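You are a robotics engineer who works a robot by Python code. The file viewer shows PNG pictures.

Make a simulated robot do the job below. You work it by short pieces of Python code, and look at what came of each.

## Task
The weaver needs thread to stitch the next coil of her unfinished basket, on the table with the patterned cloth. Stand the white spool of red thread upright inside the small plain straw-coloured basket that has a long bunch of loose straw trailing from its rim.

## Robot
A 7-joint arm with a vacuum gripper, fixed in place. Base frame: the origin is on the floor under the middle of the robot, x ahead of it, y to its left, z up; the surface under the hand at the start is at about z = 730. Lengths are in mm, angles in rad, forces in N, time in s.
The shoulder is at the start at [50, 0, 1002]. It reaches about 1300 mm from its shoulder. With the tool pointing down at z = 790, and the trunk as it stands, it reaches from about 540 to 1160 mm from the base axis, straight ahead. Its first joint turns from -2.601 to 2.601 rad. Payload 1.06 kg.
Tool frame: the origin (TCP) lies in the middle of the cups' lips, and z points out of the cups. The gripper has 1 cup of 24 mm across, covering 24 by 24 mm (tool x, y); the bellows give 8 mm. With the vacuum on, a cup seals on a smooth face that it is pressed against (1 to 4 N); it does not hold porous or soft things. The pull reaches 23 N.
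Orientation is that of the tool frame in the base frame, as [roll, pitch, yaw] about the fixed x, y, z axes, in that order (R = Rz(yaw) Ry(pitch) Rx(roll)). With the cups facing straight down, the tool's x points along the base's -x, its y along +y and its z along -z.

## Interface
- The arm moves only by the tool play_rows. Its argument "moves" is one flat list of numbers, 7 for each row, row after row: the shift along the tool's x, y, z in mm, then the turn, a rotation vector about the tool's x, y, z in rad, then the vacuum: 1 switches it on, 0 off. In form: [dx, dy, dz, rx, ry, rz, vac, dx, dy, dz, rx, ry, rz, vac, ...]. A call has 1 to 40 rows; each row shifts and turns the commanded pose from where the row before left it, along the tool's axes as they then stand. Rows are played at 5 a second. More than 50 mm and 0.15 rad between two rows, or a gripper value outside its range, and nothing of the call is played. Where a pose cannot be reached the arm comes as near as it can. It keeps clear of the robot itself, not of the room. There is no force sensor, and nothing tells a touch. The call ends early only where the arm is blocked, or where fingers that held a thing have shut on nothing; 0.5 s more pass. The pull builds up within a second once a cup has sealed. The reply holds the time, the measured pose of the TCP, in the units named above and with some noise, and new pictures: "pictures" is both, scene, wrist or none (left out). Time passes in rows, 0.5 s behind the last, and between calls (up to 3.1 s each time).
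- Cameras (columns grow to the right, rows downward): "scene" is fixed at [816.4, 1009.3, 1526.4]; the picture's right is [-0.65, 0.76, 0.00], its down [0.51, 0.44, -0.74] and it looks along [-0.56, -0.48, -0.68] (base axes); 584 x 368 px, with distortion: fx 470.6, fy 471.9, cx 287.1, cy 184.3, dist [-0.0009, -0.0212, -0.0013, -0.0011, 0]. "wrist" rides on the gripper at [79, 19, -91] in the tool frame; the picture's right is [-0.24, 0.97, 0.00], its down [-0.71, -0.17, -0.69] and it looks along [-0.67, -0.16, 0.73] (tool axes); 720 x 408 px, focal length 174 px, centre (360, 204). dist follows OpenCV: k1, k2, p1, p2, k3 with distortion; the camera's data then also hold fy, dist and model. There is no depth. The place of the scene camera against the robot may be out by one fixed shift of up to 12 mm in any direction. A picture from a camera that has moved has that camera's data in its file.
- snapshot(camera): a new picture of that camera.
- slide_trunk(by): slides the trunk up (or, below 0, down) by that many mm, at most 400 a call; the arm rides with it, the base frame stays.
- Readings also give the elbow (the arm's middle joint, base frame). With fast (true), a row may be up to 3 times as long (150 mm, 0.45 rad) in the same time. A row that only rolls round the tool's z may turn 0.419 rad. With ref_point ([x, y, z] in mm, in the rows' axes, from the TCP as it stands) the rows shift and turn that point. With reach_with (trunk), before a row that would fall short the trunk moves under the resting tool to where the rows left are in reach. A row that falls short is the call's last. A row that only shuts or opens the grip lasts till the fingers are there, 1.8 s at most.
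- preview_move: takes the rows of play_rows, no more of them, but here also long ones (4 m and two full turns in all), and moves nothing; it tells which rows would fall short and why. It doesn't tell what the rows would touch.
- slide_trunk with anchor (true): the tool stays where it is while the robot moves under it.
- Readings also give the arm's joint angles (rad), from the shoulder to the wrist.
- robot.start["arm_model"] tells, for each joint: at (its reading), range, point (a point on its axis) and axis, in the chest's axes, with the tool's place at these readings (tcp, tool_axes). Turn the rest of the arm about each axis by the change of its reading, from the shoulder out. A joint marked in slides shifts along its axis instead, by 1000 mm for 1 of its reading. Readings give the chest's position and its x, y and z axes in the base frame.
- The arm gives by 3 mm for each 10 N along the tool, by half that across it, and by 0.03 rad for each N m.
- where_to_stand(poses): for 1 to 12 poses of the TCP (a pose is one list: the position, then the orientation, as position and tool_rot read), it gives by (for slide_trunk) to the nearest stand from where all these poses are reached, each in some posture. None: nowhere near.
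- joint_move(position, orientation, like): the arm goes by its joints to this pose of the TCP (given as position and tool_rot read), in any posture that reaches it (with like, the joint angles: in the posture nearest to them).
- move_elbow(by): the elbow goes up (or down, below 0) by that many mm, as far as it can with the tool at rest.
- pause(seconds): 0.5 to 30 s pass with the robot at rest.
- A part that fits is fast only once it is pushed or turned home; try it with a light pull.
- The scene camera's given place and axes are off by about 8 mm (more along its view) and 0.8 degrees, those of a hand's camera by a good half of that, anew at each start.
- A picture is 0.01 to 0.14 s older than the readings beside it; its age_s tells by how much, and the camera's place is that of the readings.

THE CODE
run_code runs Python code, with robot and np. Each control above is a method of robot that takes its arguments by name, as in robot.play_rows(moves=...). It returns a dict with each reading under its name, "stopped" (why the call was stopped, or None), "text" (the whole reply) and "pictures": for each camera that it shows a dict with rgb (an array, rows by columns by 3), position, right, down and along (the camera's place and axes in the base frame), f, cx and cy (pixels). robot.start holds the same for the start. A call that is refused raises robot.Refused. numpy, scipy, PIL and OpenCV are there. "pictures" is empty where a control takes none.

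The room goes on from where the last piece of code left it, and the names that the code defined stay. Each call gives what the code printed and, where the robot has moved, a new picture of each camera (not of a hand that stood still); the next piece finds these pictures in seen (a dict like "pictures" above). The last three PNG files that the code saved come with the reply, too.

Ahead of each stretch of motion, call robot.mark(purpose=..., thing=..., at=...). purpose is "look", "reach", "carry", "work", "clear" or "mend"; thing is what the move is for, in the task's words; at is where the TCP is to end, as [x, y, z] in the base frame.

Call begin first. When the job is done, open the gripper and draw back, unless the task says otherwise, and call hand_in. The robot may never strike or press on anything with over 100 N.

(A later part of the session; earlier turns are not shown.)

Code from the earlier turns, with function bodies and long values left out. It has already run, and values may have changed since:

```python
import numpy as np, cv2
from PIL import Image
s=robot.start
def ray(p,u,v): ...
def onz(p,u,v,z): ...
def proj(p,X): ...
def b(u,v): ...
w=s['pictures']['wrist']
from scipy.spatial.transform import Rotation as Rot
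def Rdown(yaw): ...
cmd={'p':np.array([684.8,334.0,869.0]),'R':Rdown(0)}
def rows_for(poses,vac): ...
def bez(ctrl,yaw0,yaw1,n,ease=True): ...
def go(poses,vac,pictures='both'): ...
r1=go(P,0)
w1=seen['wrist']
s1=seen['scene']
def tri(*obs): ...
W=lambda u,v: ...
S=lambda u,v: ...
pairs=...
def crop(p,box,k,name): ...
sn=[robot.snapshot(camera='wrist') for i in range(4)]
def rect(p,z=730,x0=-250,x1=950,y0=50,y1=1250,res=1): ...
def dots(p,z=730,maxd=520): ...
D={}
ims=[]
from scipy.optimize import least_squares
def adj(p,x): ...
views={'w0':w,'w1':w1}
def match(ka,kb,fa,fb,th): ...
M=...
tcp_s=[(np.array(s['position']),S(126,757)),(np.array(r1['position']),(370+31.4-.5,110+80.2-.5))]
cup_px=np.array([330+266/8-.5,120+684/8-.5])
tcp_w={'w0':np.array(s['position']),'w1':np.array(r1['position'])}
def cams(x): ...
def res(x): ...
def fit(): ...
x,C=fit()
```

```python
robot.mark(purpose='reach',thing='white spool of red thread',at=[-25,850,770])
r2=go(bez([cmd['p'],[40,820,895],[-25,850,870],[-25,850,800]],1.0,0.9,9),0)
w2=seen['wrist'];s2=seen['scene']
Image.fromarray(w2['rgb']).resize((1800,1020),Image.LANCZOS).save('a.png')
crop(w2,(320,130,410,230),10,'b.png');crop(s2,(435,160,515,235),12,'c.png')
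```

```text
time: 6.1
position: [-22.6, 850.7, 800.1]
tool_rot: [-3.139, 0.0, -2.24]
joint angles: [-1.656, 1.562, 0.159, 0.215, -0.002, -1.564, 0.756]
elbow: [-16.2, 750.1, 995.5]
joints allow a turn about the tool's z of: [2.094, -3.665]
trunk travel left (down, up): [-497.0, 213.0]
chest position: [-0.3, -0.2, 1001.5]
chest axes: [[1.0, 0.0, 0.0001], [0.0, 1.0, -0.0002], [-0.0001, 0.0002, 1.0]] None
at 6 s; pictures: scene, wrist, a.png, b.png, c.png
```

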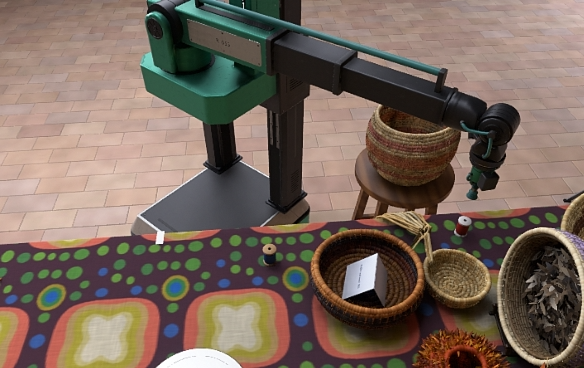

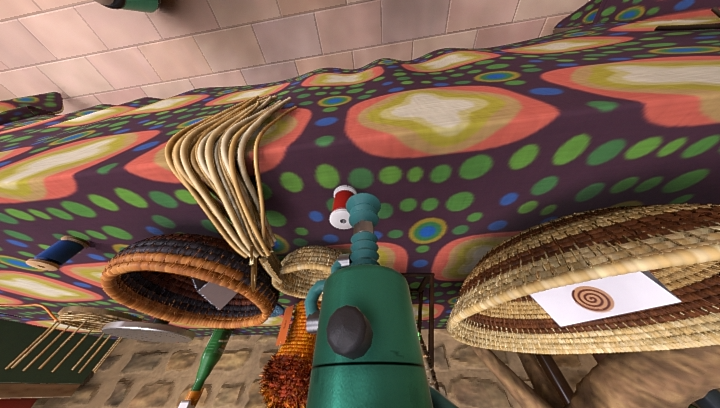

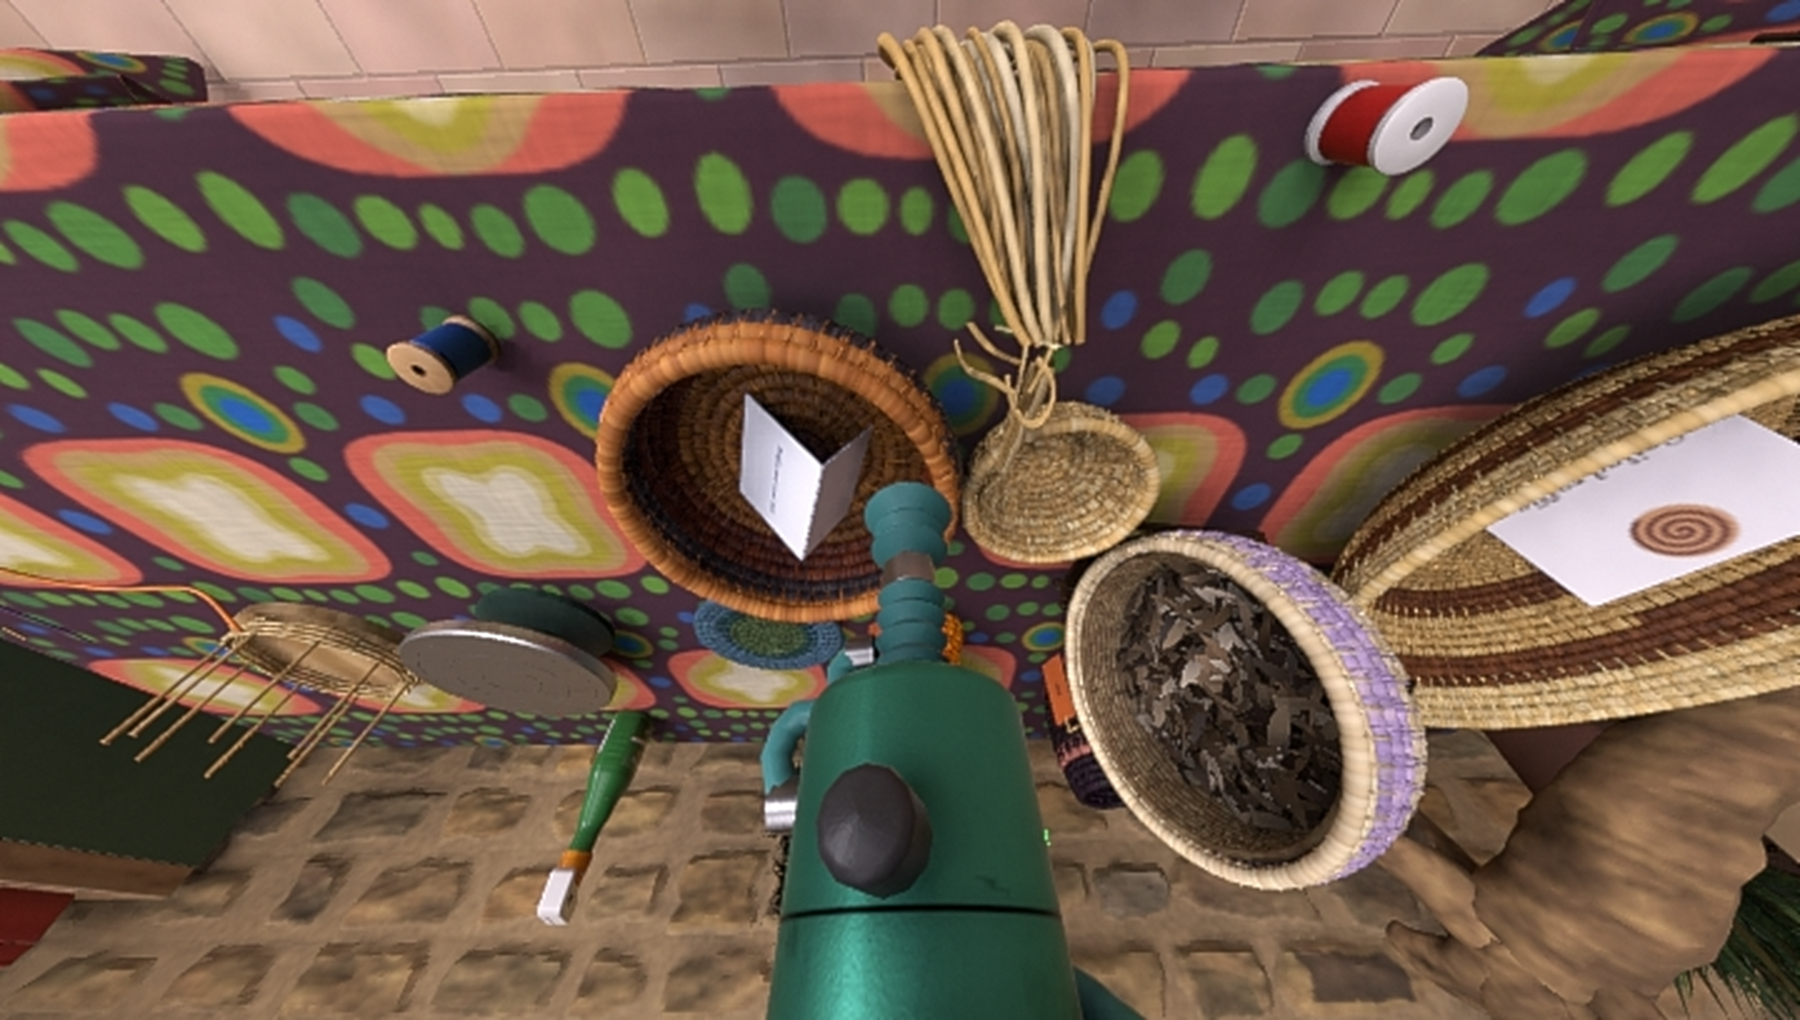

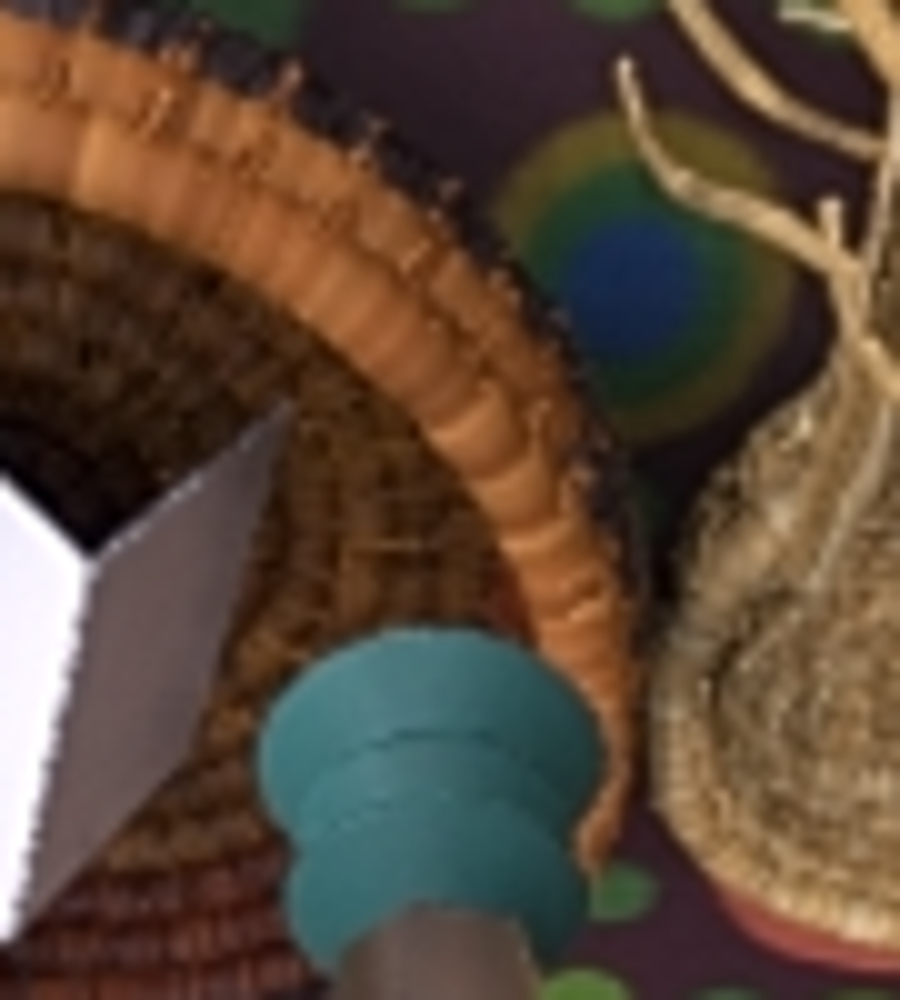

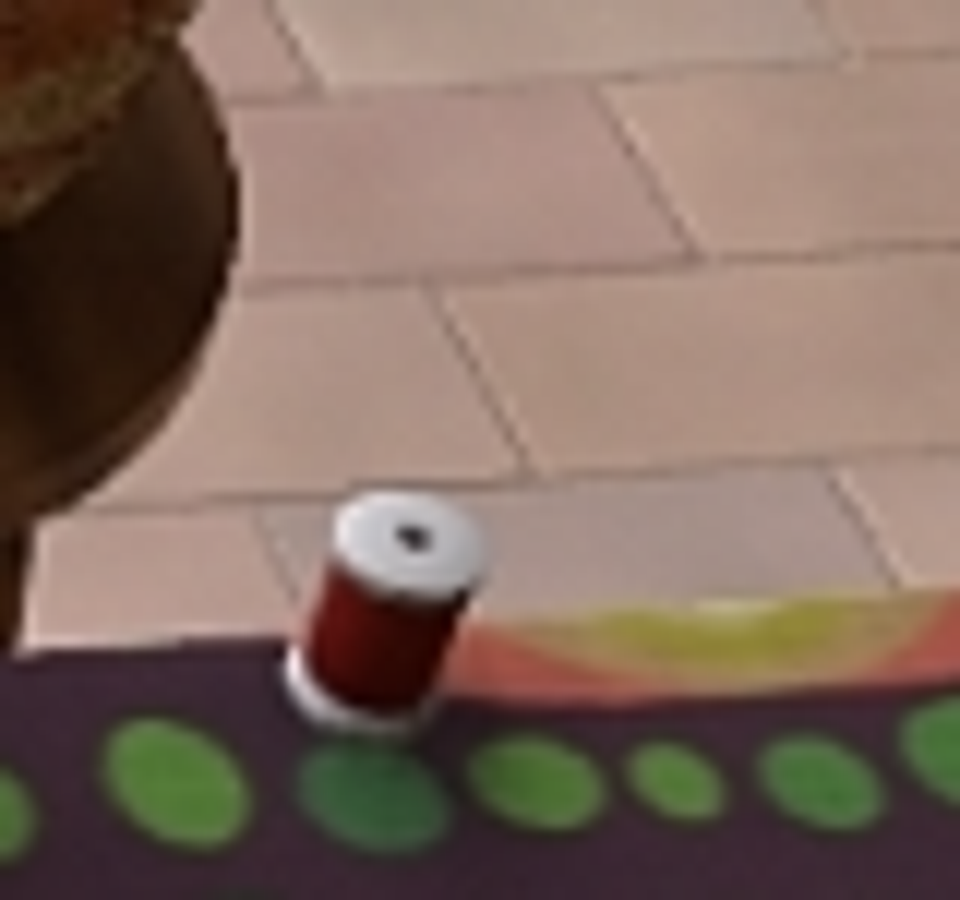

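```python
w2=seen['wrist'];s2=seen['scene']
print(w2['position'],r2['pictures']['wrist']['position'])
s2b=robot.snapshot(camera='scene')['pictures']['scene']
def cr(p,box,k): return np.array(Image.fromarray(p['rgb']).crop(box).resize(((box[2]-box[0])*k,(box[3]-box[1])*k),Image.BICUBIC))
Image.fromarray(w2['rgb']).resize((1800,1020),Image.LANCZOS).save('a2.png')
Image.fromarray(np.hstack([cr(p,(310,170,400,250),10) for p in (r2['pictures']['wrist'],w2)])).save('b2.png')
Image.fromarray(np.hstack([cr(p,(440,170,500,250),10) for p in (r2['pictures']['scene'],s2,s2b)])).save('c2.png')
```

```text
[-85.7 799.8 891.9] [-85.7 799.8 891.9]
at 6 s; pictures: a2.png, b2.png, c2.png
```

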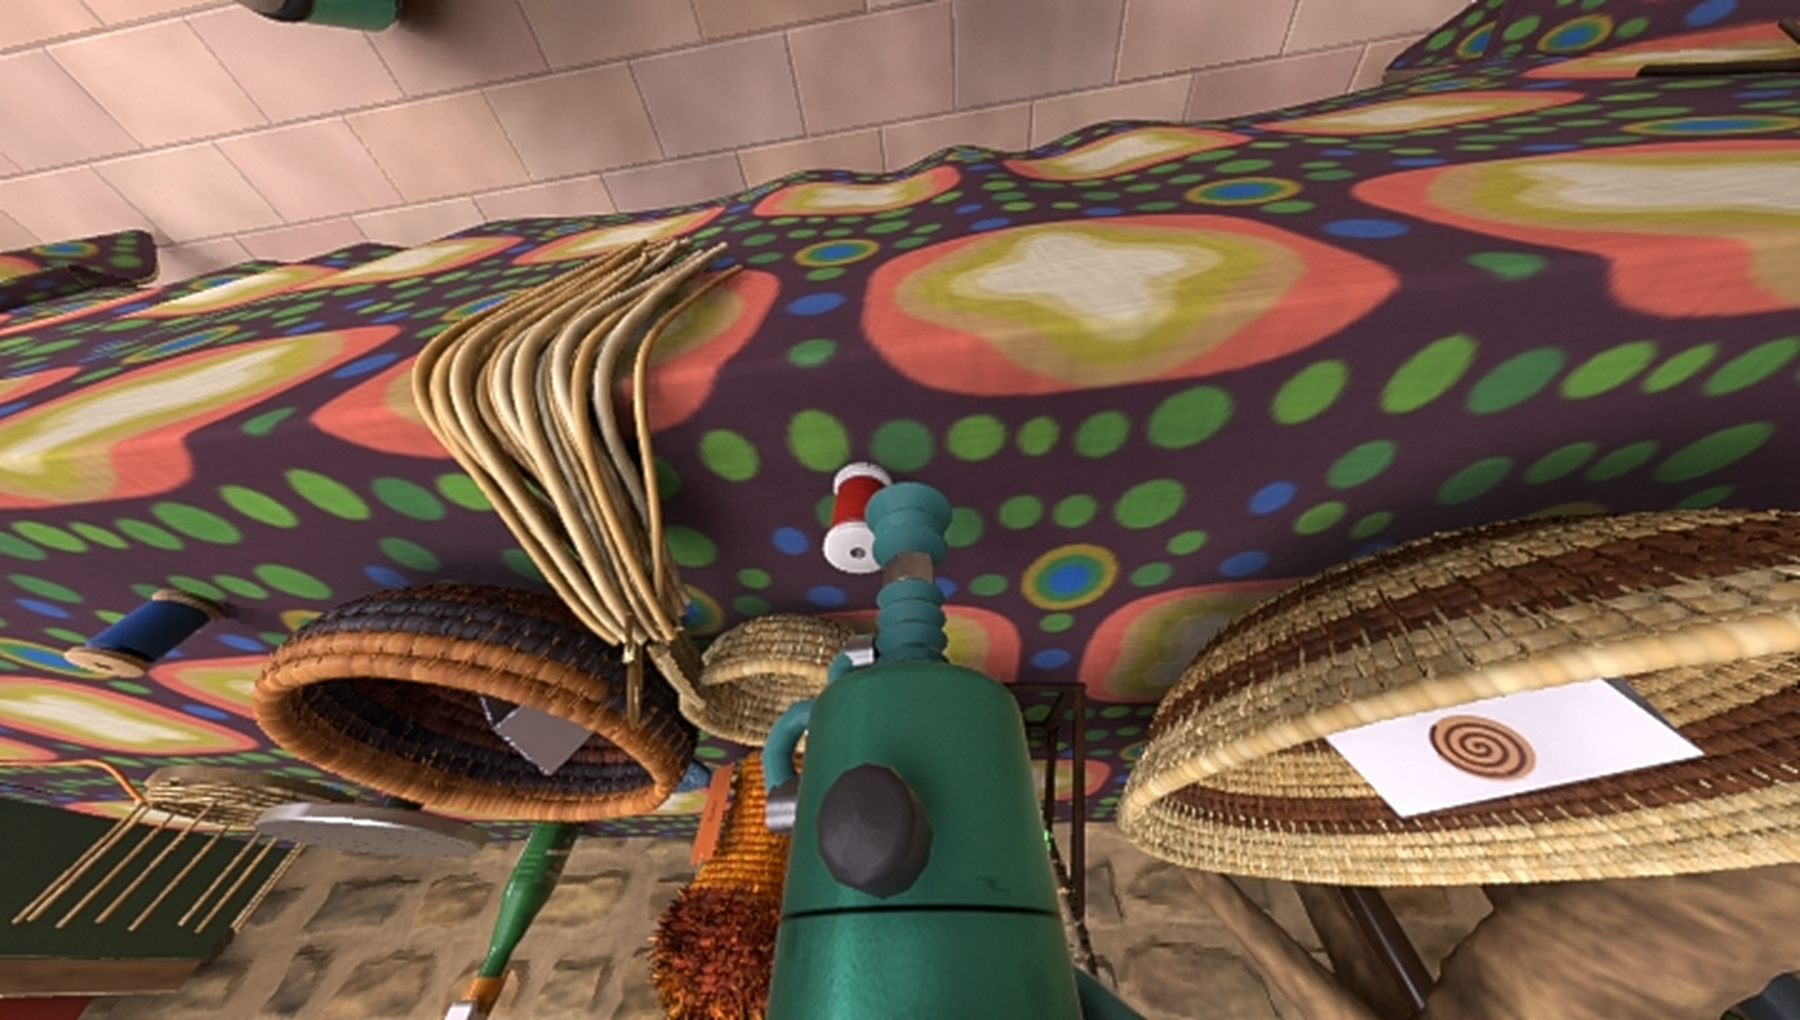

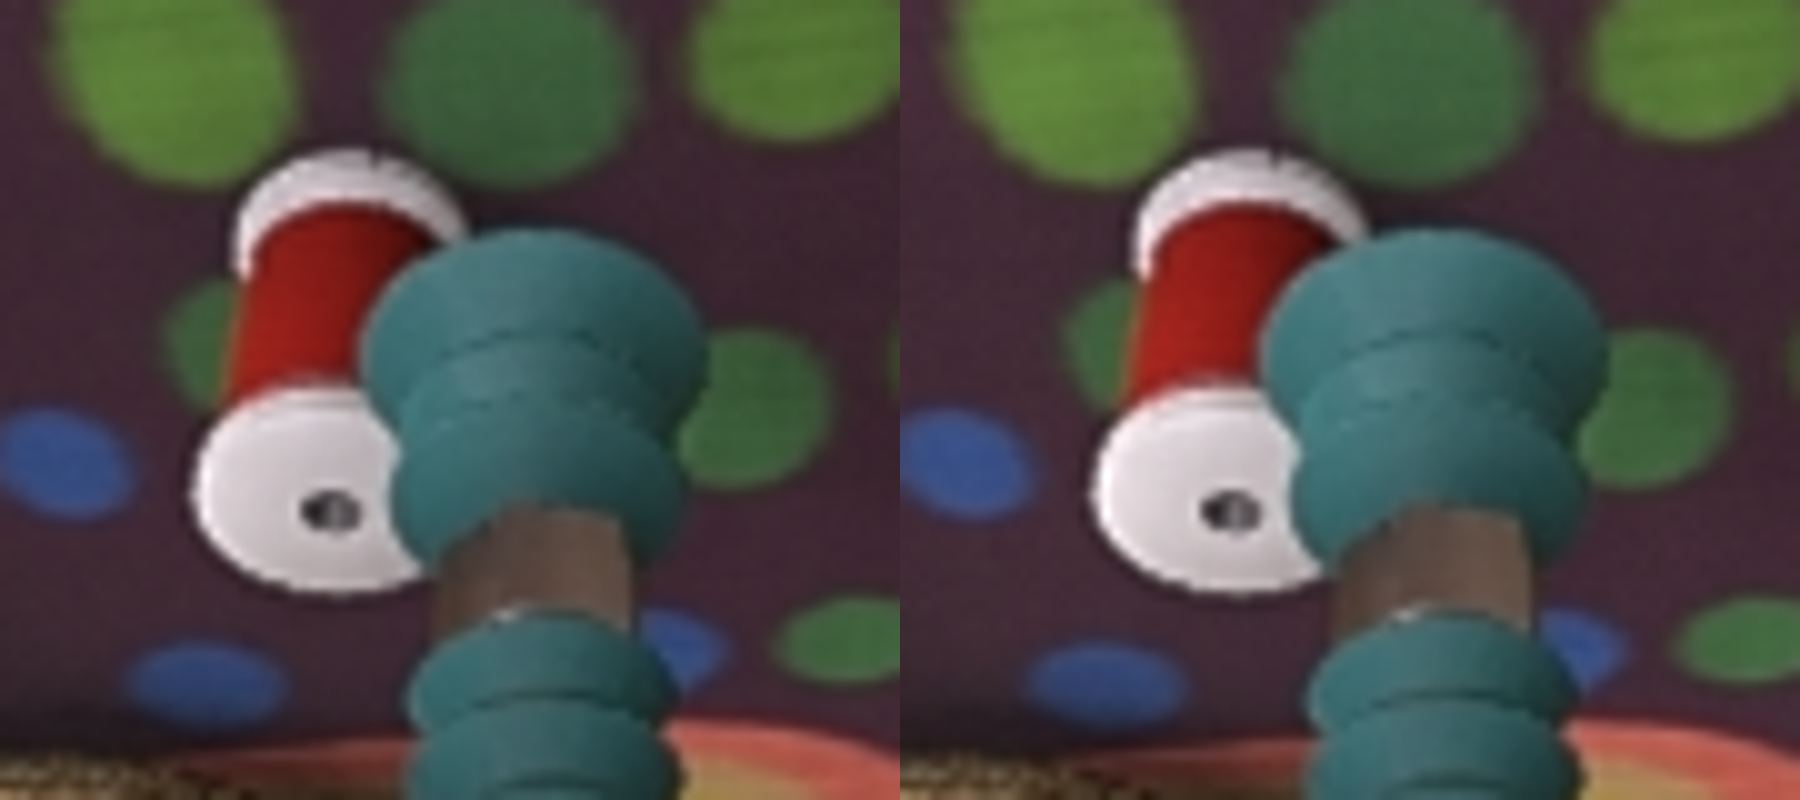

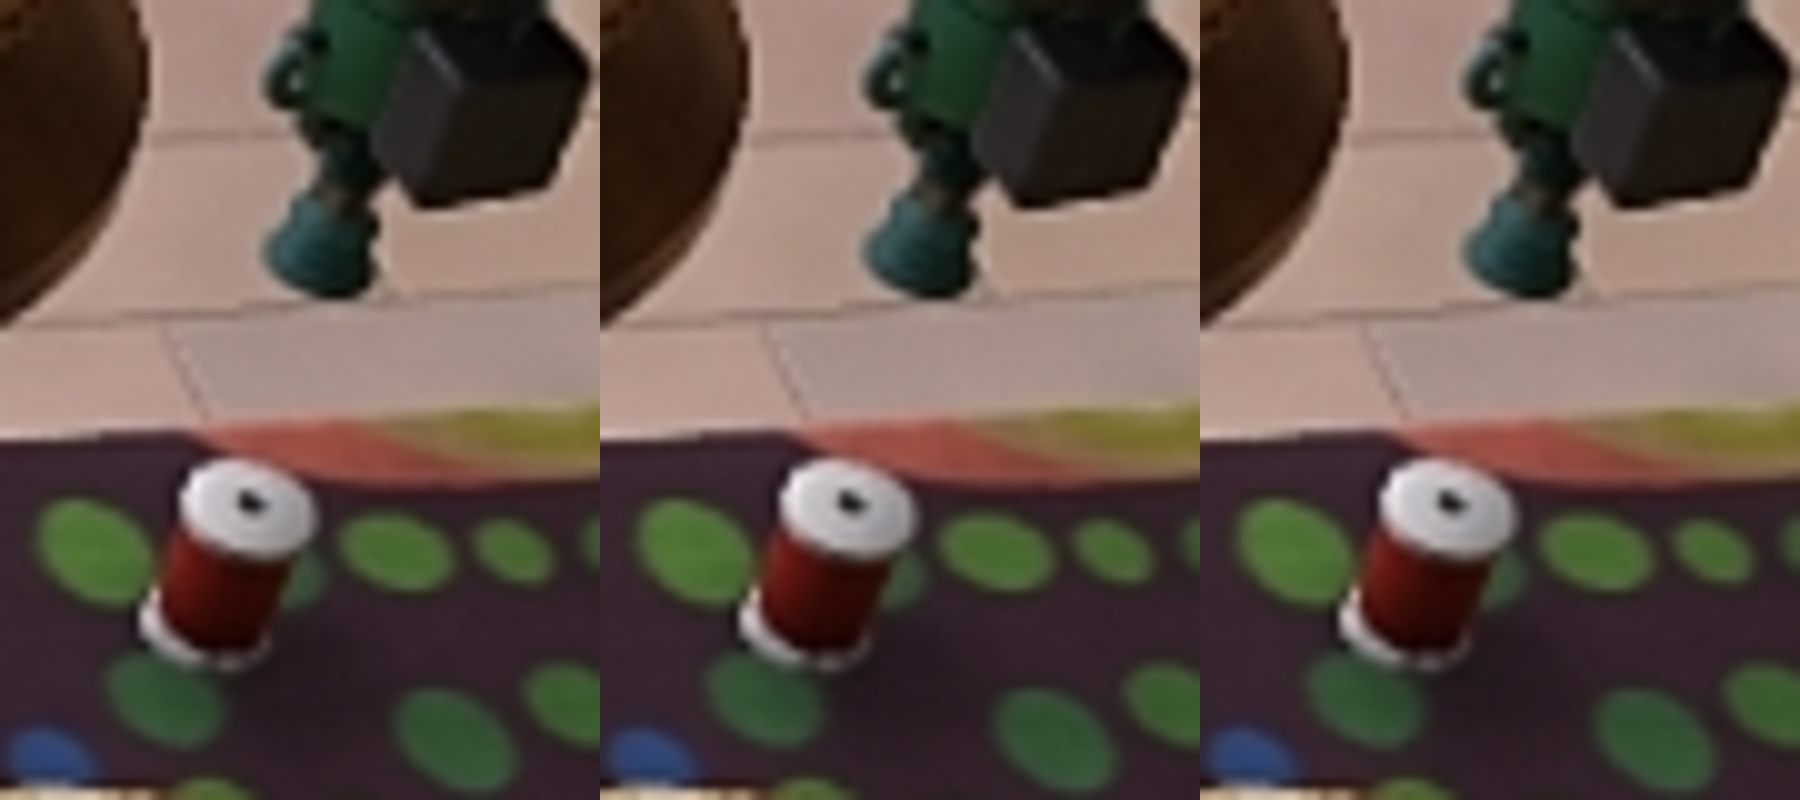

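```python
views['w2']=w2;tcp_w['w2']=np.array(r2['position'])
tcp_s.append((np.array(r2['position']),(440+32.0-.5,170+26.0-.5)))
D['w2'],_=dots(w2,maxd=380)
c2=adj(w2,x[6:12])
f2=lambda d:onz(c2,*d[1],730)
M+=match('s','w2',lambda d:onz(C['s'],*d[1],730),f2,6)+match('w1','w2',lambda d:onz(C['w1'],*d[1],730),f2,6)
print(len(M))
x,C=fit()
print([proj(C[k],X)[0]-cup_px for k,X in tcp_w.items()],[proj(C['s'],X)[0]-u for X,u in tcp_s])
print('spool',*tri((C['w2'],310+33.0-.5,170+51.2-.5),(C['s'],440+25.1-.5,170+50.2-.5)))
print('old',*tri((C['w1'],*W(1421,127)),(C['s'],*S(1407,614))))
print('cup',*tri((C['w2'],*cup_px),(C['s'],*tcp_s[-1][1])))
# rims
def circ(q,n=360):
    c=q[:3];R=Rot.from_rotvec([q[4],q[5],0]);t=np.linspace(0,2*np.pi,n)
    return c+R.apply(np.stack([np.cos(t),np.sin(t),0*t],1)*q[3])
def fitcirc(obs,q0):
    def f(q):
        Pp=circ(q,2000);r=[]
        for k,pts in obs:
            U=proj(C[k],Pp)
            r+=[np.linalg.norm(U-p,axis=1).min() for p in pts]
        return r
    o=least_squares(f,q0,x_scale=[1,1,1,1,.01,.01],diff_step=None);print(np.round(o.x[:4],1),np.degrees(o.x[4:]),np.round(o.fun,1));return o.x
A8=lambda u,v:(330+u/8-.5,120+v/8-.5)
rim=fitcirc([('s',[b(*p) for p in((450,700),(480,790),(570,895),(700,962),(830,950),(930,870),(950,790),(900,690),(790,600),(660,565),(550,570))]),('w1',[A8(*p) for p in((465,660),(510,760),(660,825),(820,805),(970,720),(1050,580),(1000,460),(850,395),(720,405))]),('w2',[W(*p) for p in((720,676),(770,668),(815,676),(720,735),(760,745))])],[180,910,780,60,0,0])
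big=fitcirc([('s',[S(*p) for p in((1500,880),(1520,780),(1570,710),(1630,690),(1700,725),(1745,790),(1510,980),(1560,1060),(1630,1095),(1710,1065))]),('w1',[W(*p) for p in((1075,640),(1100,570),(1165,542),(1240,570),(1320,650),(1360,760),(1340,850),(1280,882),(1200,855),(1110,760))])],[200,1080,860,110,0,.8])
B=circ(big,24);print(B)
crop(s2,(415,235,505,320),12,'a.png');crop(w1,(380,150,470,230),12,'b.png');crop(w2,(240,220,360,310),10,'c.png')
```

```text
96
cost 24.810456395303483 235 scene [ 3.4  1.9 -4.2] [0.  0.7 0.7] wrist [-1.5 -5.1 -2.9] [0.1 0.1 0.4] [0.7 0.8 1.1] z 729.975036265487 0.944236645021458
[array([-0.2, -1. ]), array([-1.1,  1.9]), array([0.6, 0.5])] [array([1.2, 0.2]), array([-0.1, -0.2]), array([0.1, 0.5])]
spool [ 27.  863.7 773.1] [0.0, 0.0]
old [-24.3 850.2 773.1] [0.3, 0.3]
cup [-23.2 849.8 800.7] [0.1, 0.1]
[176.3 912.7 777.7  59.4] [-0.4 -0.4] [0.2 1.  0.  1.6 0.4 0.4 0.4 0.4 0.3 0.7 0.2 0.2 1.2 0.4 0.  0.3 0.2 0.5
 0.9 1.4 0.  0.2 1.4 1.  0.4]
[ 196.8 1050.1  854.7  110.1] [61.4 48.8] [0.4 1.2 1.6 0.5 1.5 0.6 1.3 0.1 0.3 2.  0.4 3.8 3.  0.5 2.4 1.7 1.4 1.3
 0.1 1.9]
[[ 272.8 1093.   787.6]
 [ 281.6 1106.6  812.8]
 [ 284.1 1116.   841.2]
 [ 280.1 1120.5  870.6]
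 [ 269.9 1119.7  898.8]
 [ 254.3 1113.9  923.7]
 [ 234.4 1103.3  943.5]
 [ 211.8 1088.7  956.8]
 [ 188.  1071.3  962.4]
 [ 164.9 1052.3  960.1]
 [ 144.2 1033.2  949.9]
 [ 127.3 1015.3  932.7]
 [ 115.7 1000.   909.7]
 [ 110.   988.4  882.7]
 [ 110.8  981.4  853.5]
 [ 117.9  979.5  824.4]
 [ 131.   982.8  797.6]
 [ 148.9  991.1  775. ]
 [ 170.3 1003.8  758.4]
 [ 193.7 1019.9  748.8]
 [ 217.4 1038.3  747.2]
 [ 239.5 1057.5  753.5]
 [ 258.5 1076.2  767.3]
 [ 272.8 1093.   787.6]]
at 6 s; pictures: a.png, b.png, c.png
```

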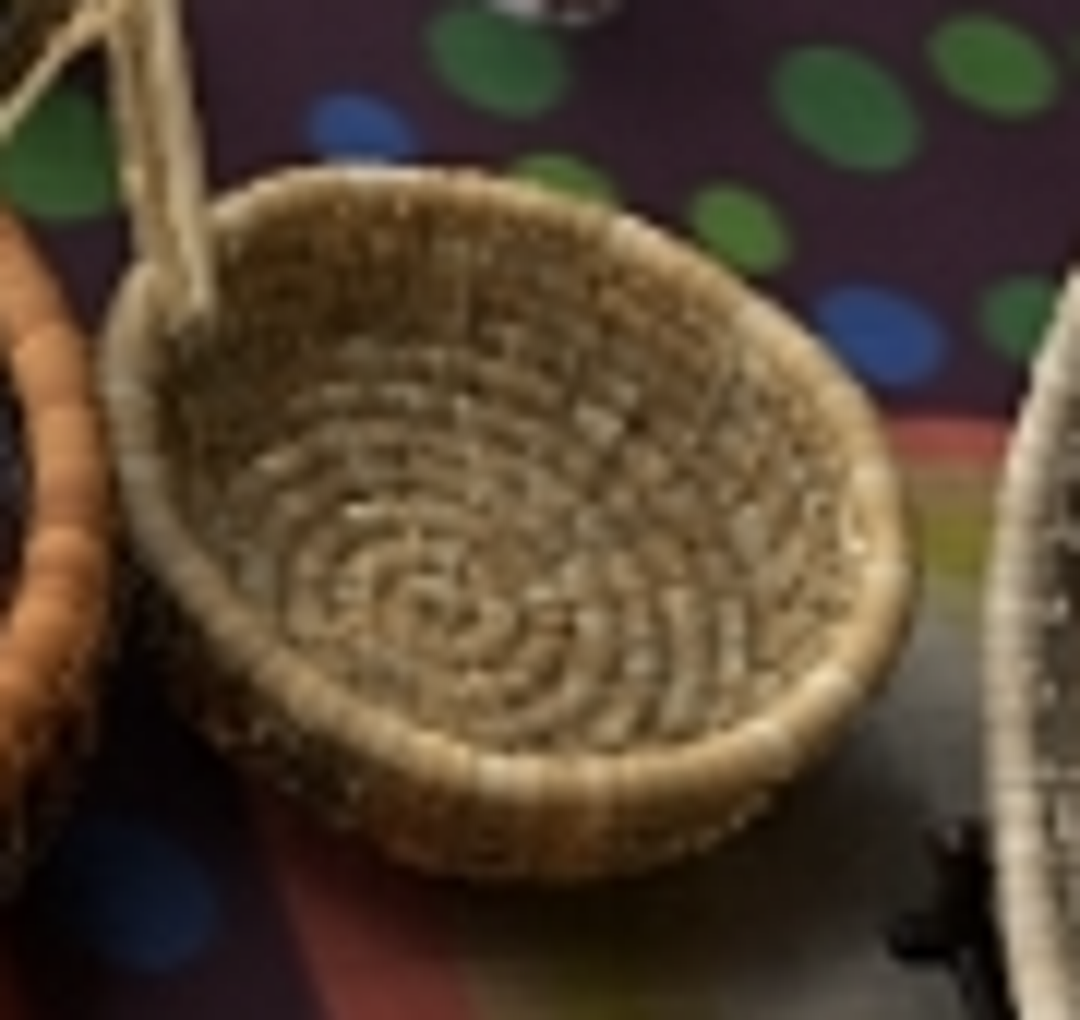

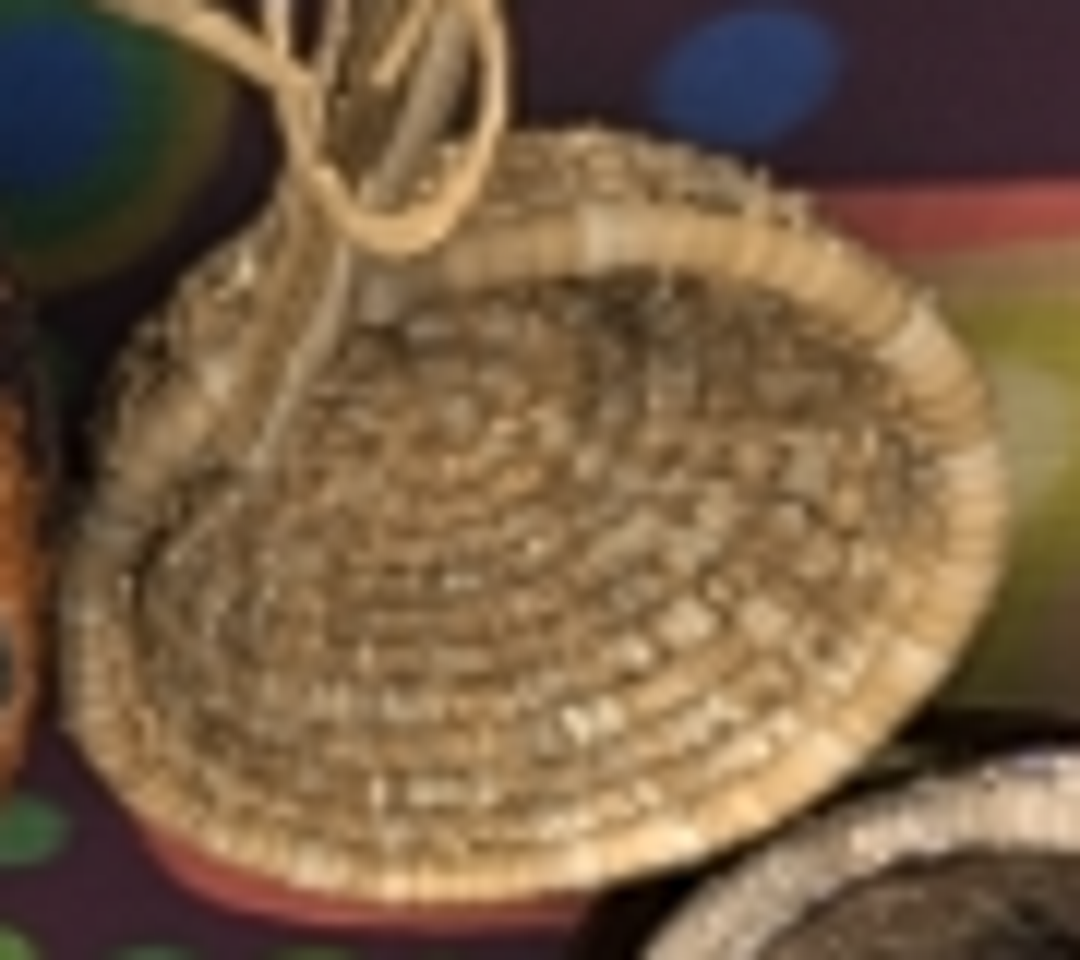

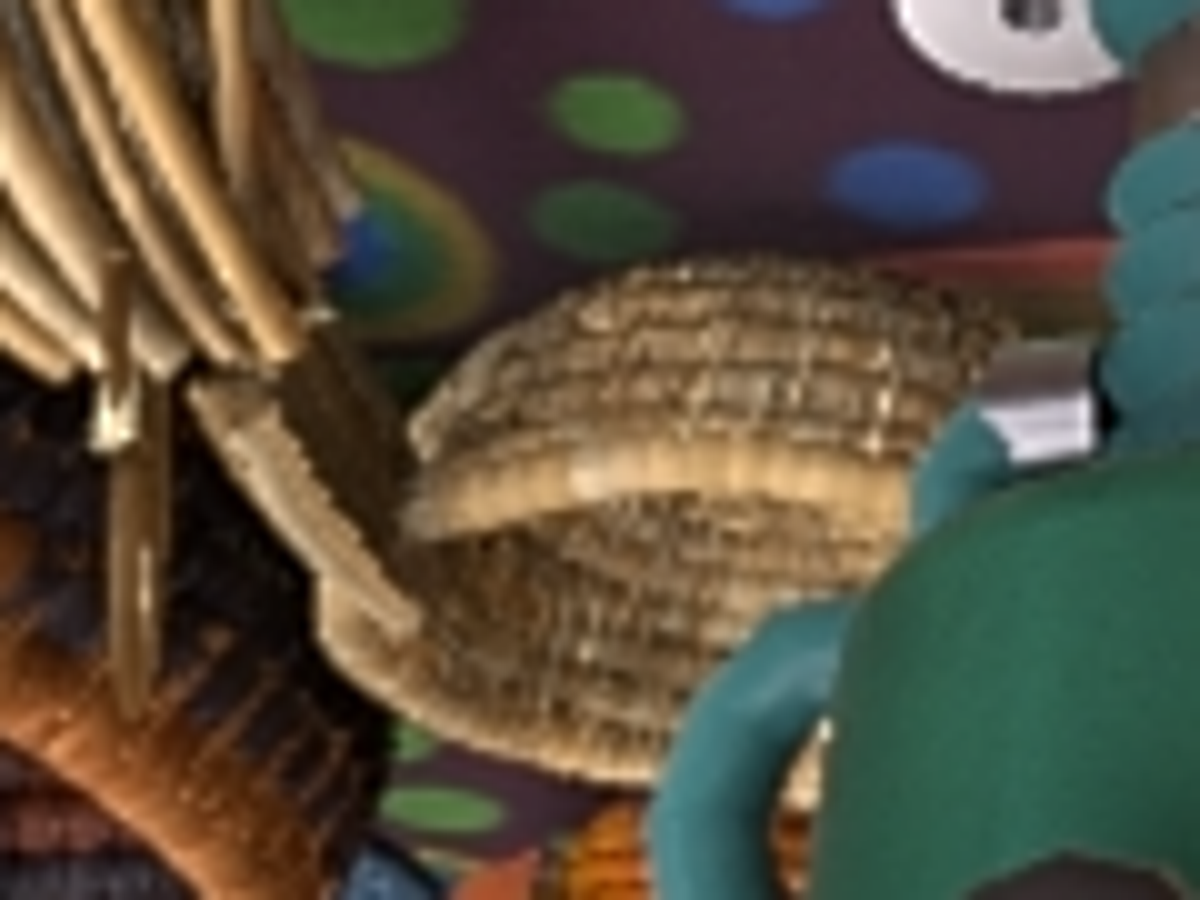

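```python
print('floor',*tri((C['s'],415+430/12-.5,235+605/12-.5),(C['w1'],380+470/12-.5,150+400/12-.5)))
for z in (734,737,740,743):print(z,onz(C['s'],415+430/12-.5,235+605/12-.5,z),onz(C['w1'],380+470/12-.5,150+400/12-.5,z))
print('loop',*tri((C['w2'],240+13-.5,220+72-.5),(C['w1'],380+400/12-.5,150+240/12-.5)))
robot.mark(purpose='reach',thing='white spool of red thread',at=[27,864,770])
t=np.array([26.0,863.7,782])
r3=go(bez([cmd['p'],t+[-6,-1.5,20],t],0.9,0.84,5),0)
w3=r3['pictures']['wrist'];s3=r3['pictures']['scene']
Image.fromarray(np.hstack([cr(w3,(320,150,400,230),10),cr(s3,(430,175,510,255),10)])).save('a.png')
```

```text
floor [172.7 911.1 733.6] [1.7, 1.7]
734 [174.6 910.1 734. ] [171.7 912.5 734. ]
737 [177.  910.5 737. ] [170.9 910.  737. ]
740 [179.4 910.9 740. ] [170.2 907.6 740. ]
743 [181.9 911.3 743. ] [169.4 905.1 743. ]
loop [145.3 825.4 815.1] [0.8, 0.8]
time: 7.5
position: [29.0, 864.5, 784.4]
tool_rot: [-3.14, -0.003, -2.304]
joint angles: [-1.595, 1.543, 0.166, 0.22, 0.0, -1.546, 0.757]
elbow: [28.5, 762.6, 979.0]
joints allow a turn about the tool's z of: [2.094, -3.665]
trunk travel left (down, up): [-497.0, 213.0]
chest position: [-0.3, -0.2, 1001.5]
chest axes: [[1.0, 0.0, 0.0], [0.0, 1.0, -0.0002], [0.0, 0.0002, 1.0]] None
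at 8 s; pictures: scene, wrist, a.png
```

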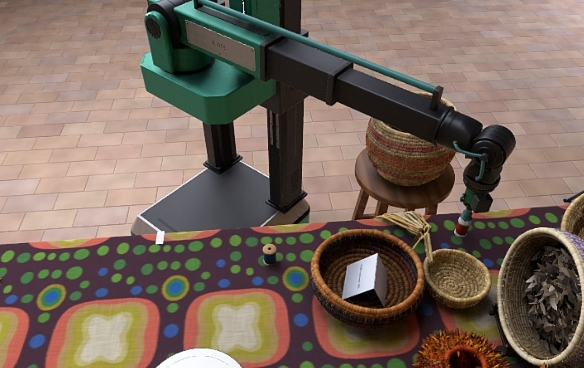

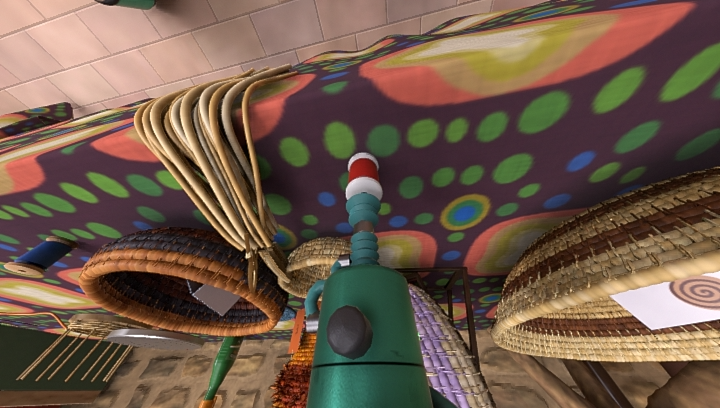

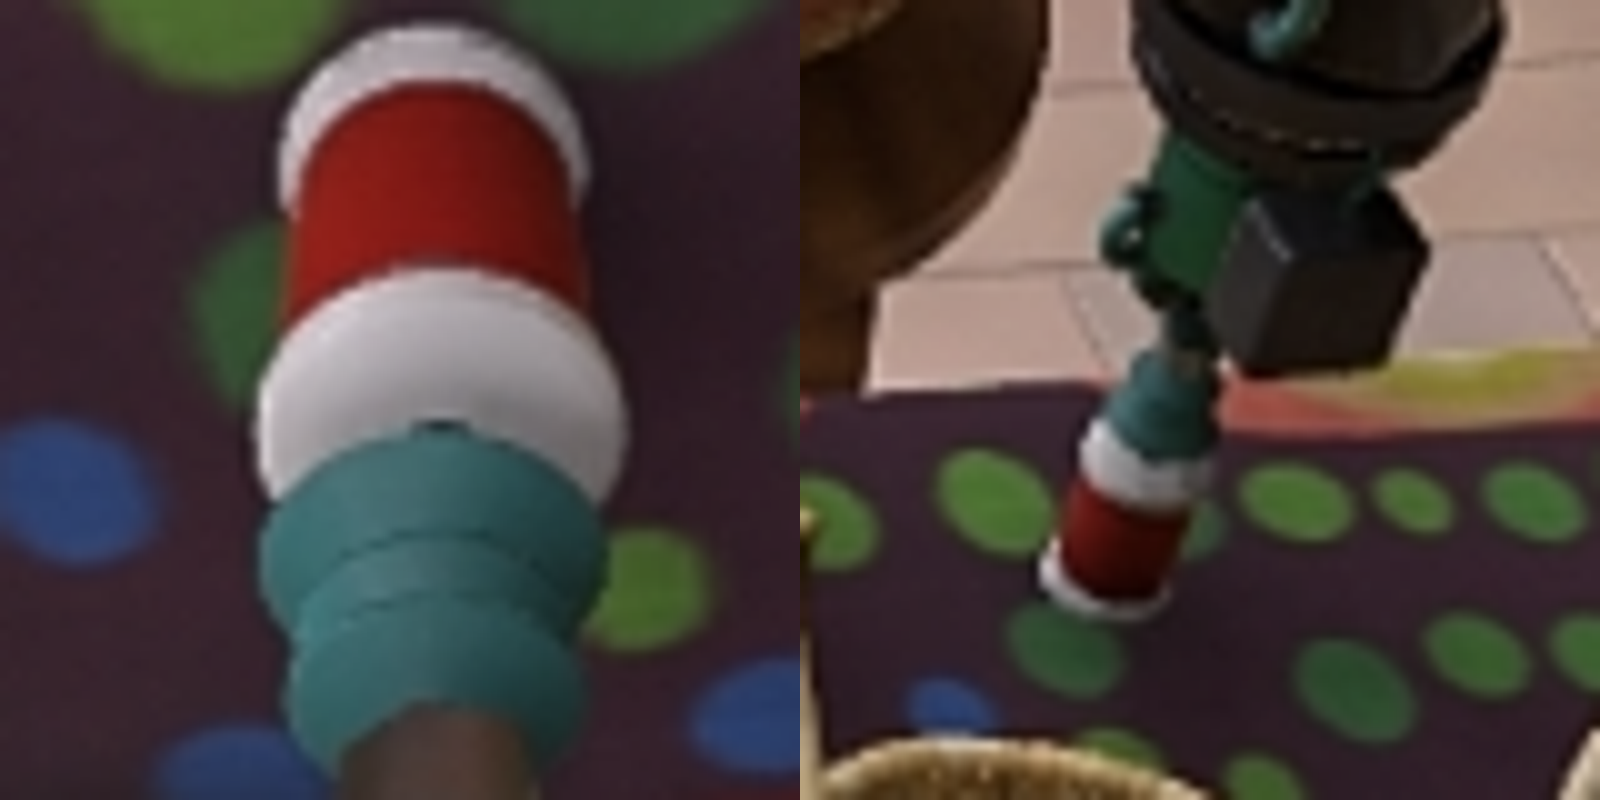

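```python
def addview(k,p,r):
    global M,x,C
    views[k]=p;tcp_w[k]=np.array(r['position']);D[k],_=dots(p,maxd=380)
    c=adj(p,x[6:12]);f=lambda d:onz(c,*d[1],730)
    M+=match('s',k,lambda d:onz(C['s'],*d[1],730),f,6)+match('w1',k,lambda d:onz(C['w1'],*d[1],730),f,6)
    x,C=fit()
addview('w3',w3,r3)
def cuppos(k):
    o,d=ray(C[k],*cup_px);return o+d*cup_d
cup_d=np.mean([np.linalg.norm(tcp_w[k]-C[k]['position']) for k in tcp_w]);print(cup_d)
for k in views:print(k,cuppos(k),tcp_w[k])
print('spool',*tri((C['w2'],310+33.0-.5,170+51.2-.5),(C['s'],440+25.1-.5,170+50.2-.5)))
print('w3 hole',onz(C['w3'],320+44.2-.5,150+44.8-.5,773))
pts=np.array([onz(C['w3'],320+u/10-.5,150+v/10-.5,z) for u,v,z in((255,425,772),(630,425,772),(275,495,773),(605,500,773),(440,285,773))]);print(pts)
o=least_squares(lambda q:np.linalg.norm(pts[:,:2]-q[:2],axis=1)-q[2],[27,864,15]);print(o.x,o.fun)
print(onz(C['s'],430+36.2-.5,175+42.2-.5,784))
```

```text
cost 46.255254390701445 329 scene [ 2.1  2.1 -4.5] [0.  0.8 0.8] wrist [-1.7 -5.  -3.1] [0.  0.1 0.5] [0.6 0.7 1.1] z 730.204888455457 0.8945792855663837
125.0925521662275
w0 [684.1 334.  868.7] [683.8 334.1 867.9]
w1 [168.4 761.6 904.2] [169.  761.4 905.3]
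w2 [-22.4 850.4 800.4] [-22.6 850.7 800.1]
w3 [ 28.5 864.1 783.7] [ 29.  864.5 784.4]
spool [ 27.5 864.1 773.3] [0.0, 0.0]
w3 hole [ 27.1 864.2 773. ]
[[ 33.9 851.7 772. ]
 [ 18.  875.2 772. ]
 [ 38.3 856.2 773. ]
 [ 24.3 877.8 773. ]
 [ 15.  855.6 773. ]]
[ 26.5 863.8  14.2] [ 0.1  0.1 -0.1 -0.  -0. ]
[ 28.7 864.3 784. ]
at 8 s; pictures: none, as the robot has not moved
```

```python
p0=cmd['p'].copy();R=cmd['R']
robot.mark(purpose='reach',thing='white spool of red thread',at=[27,864,770])
r4=go([(p0+d,R) for d in ([-1.7,0,-5],[-1.7,0,-10],[-1.7,0,-13],[-1.7,0,-14.5],[-1.7,0,-14.5])],[0,0,1,1,1])
w4=r4['pictures']['wrist'];s4=r4['pictures']['scene']
Image.fromarray(np.hstack([cr(w4,(320,150,400,240),10),cr(s4,(430,175,510,265),10)])).save('a.png')
```

```text
time: 8.6
position: [26.6, 864.3, 770.8]
tool_rot: [-3.138, -0.002, -2.302]
joint angles: [-1.599, 1.525, 0.166, 0.22, 0.0, -1.529, 0.759]
elbow: [28.8, 764.7, 968.9]
joints allow a turn about the tool's z of: [2.094, -3.665]
trunk travel left (down, up): [-497.0, 213.0]
chest position: [-0.3, -0.6, 1001.6]
chest axes: [[1.0, 0.0, 0.0001], [0.0, 1.0, 0.0003], [-0.0001, -0.0003, 1.0]] None
at 9 s; pictures: scene, wrist, a.png
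```

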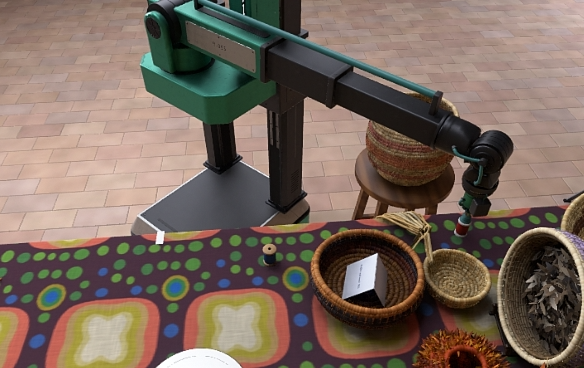

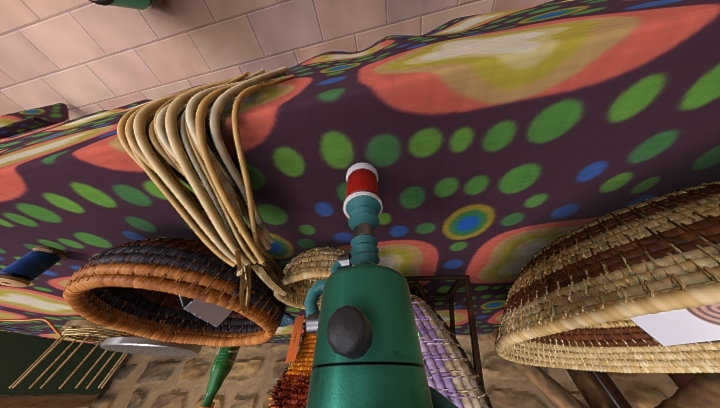

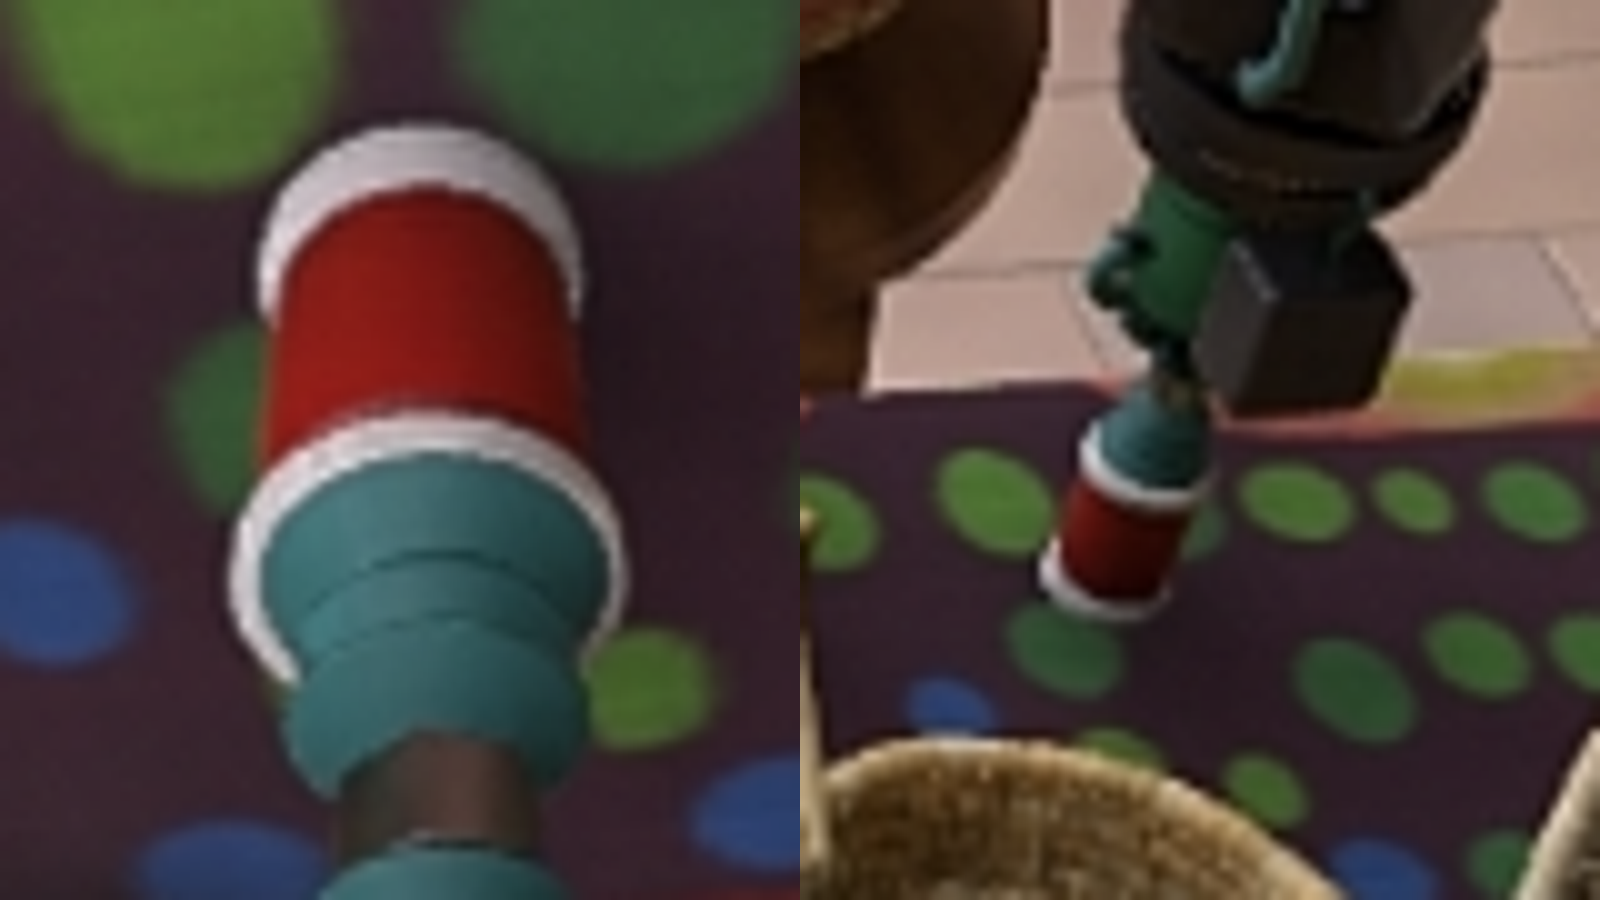

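```python
p0=cmd['p'].copy();R=cmd['R']
robot.mark(purpose='carry',thing='white spool of red thread',at=[175,912,778])
r5=go([(p0+d,R) for d in ([0,0,3],[0,0,12],[1,.3,26],[3,1,40])],1)
w5=r5['pictures']['wrist'];s5=r5['pictures']['scene']
Image.fromarray(np.hstack([cr(w5,(320,150,400,240),10),cr(s5,(430,175,510,265),10)])).save('a.png')
```

```text
time: 9.8
position: [26.6, 864.6, 808.3]
tool_rot: [-3.137, -0.003, -2.302]
joint angles: [-1.597, 1.571, 0.166, 0.22, 0.0, -1.574, 0.757]
elbow: [31.6, 764.4, 1003.0]
joints allow a turn about the tool's z of: [2.094, -3.665]
trunk travel left (down, up): [-497.0, 213.0]
chest position: [-0.3, -0.3, 1001.5]
chest axes: [[1.0, 0.0, 0.0001], [0.0, 1.0, -0.0001], [-0.0001, 0.0001, 1.0]] None
at 10 s; pictures: scene, wrist, a.png
```

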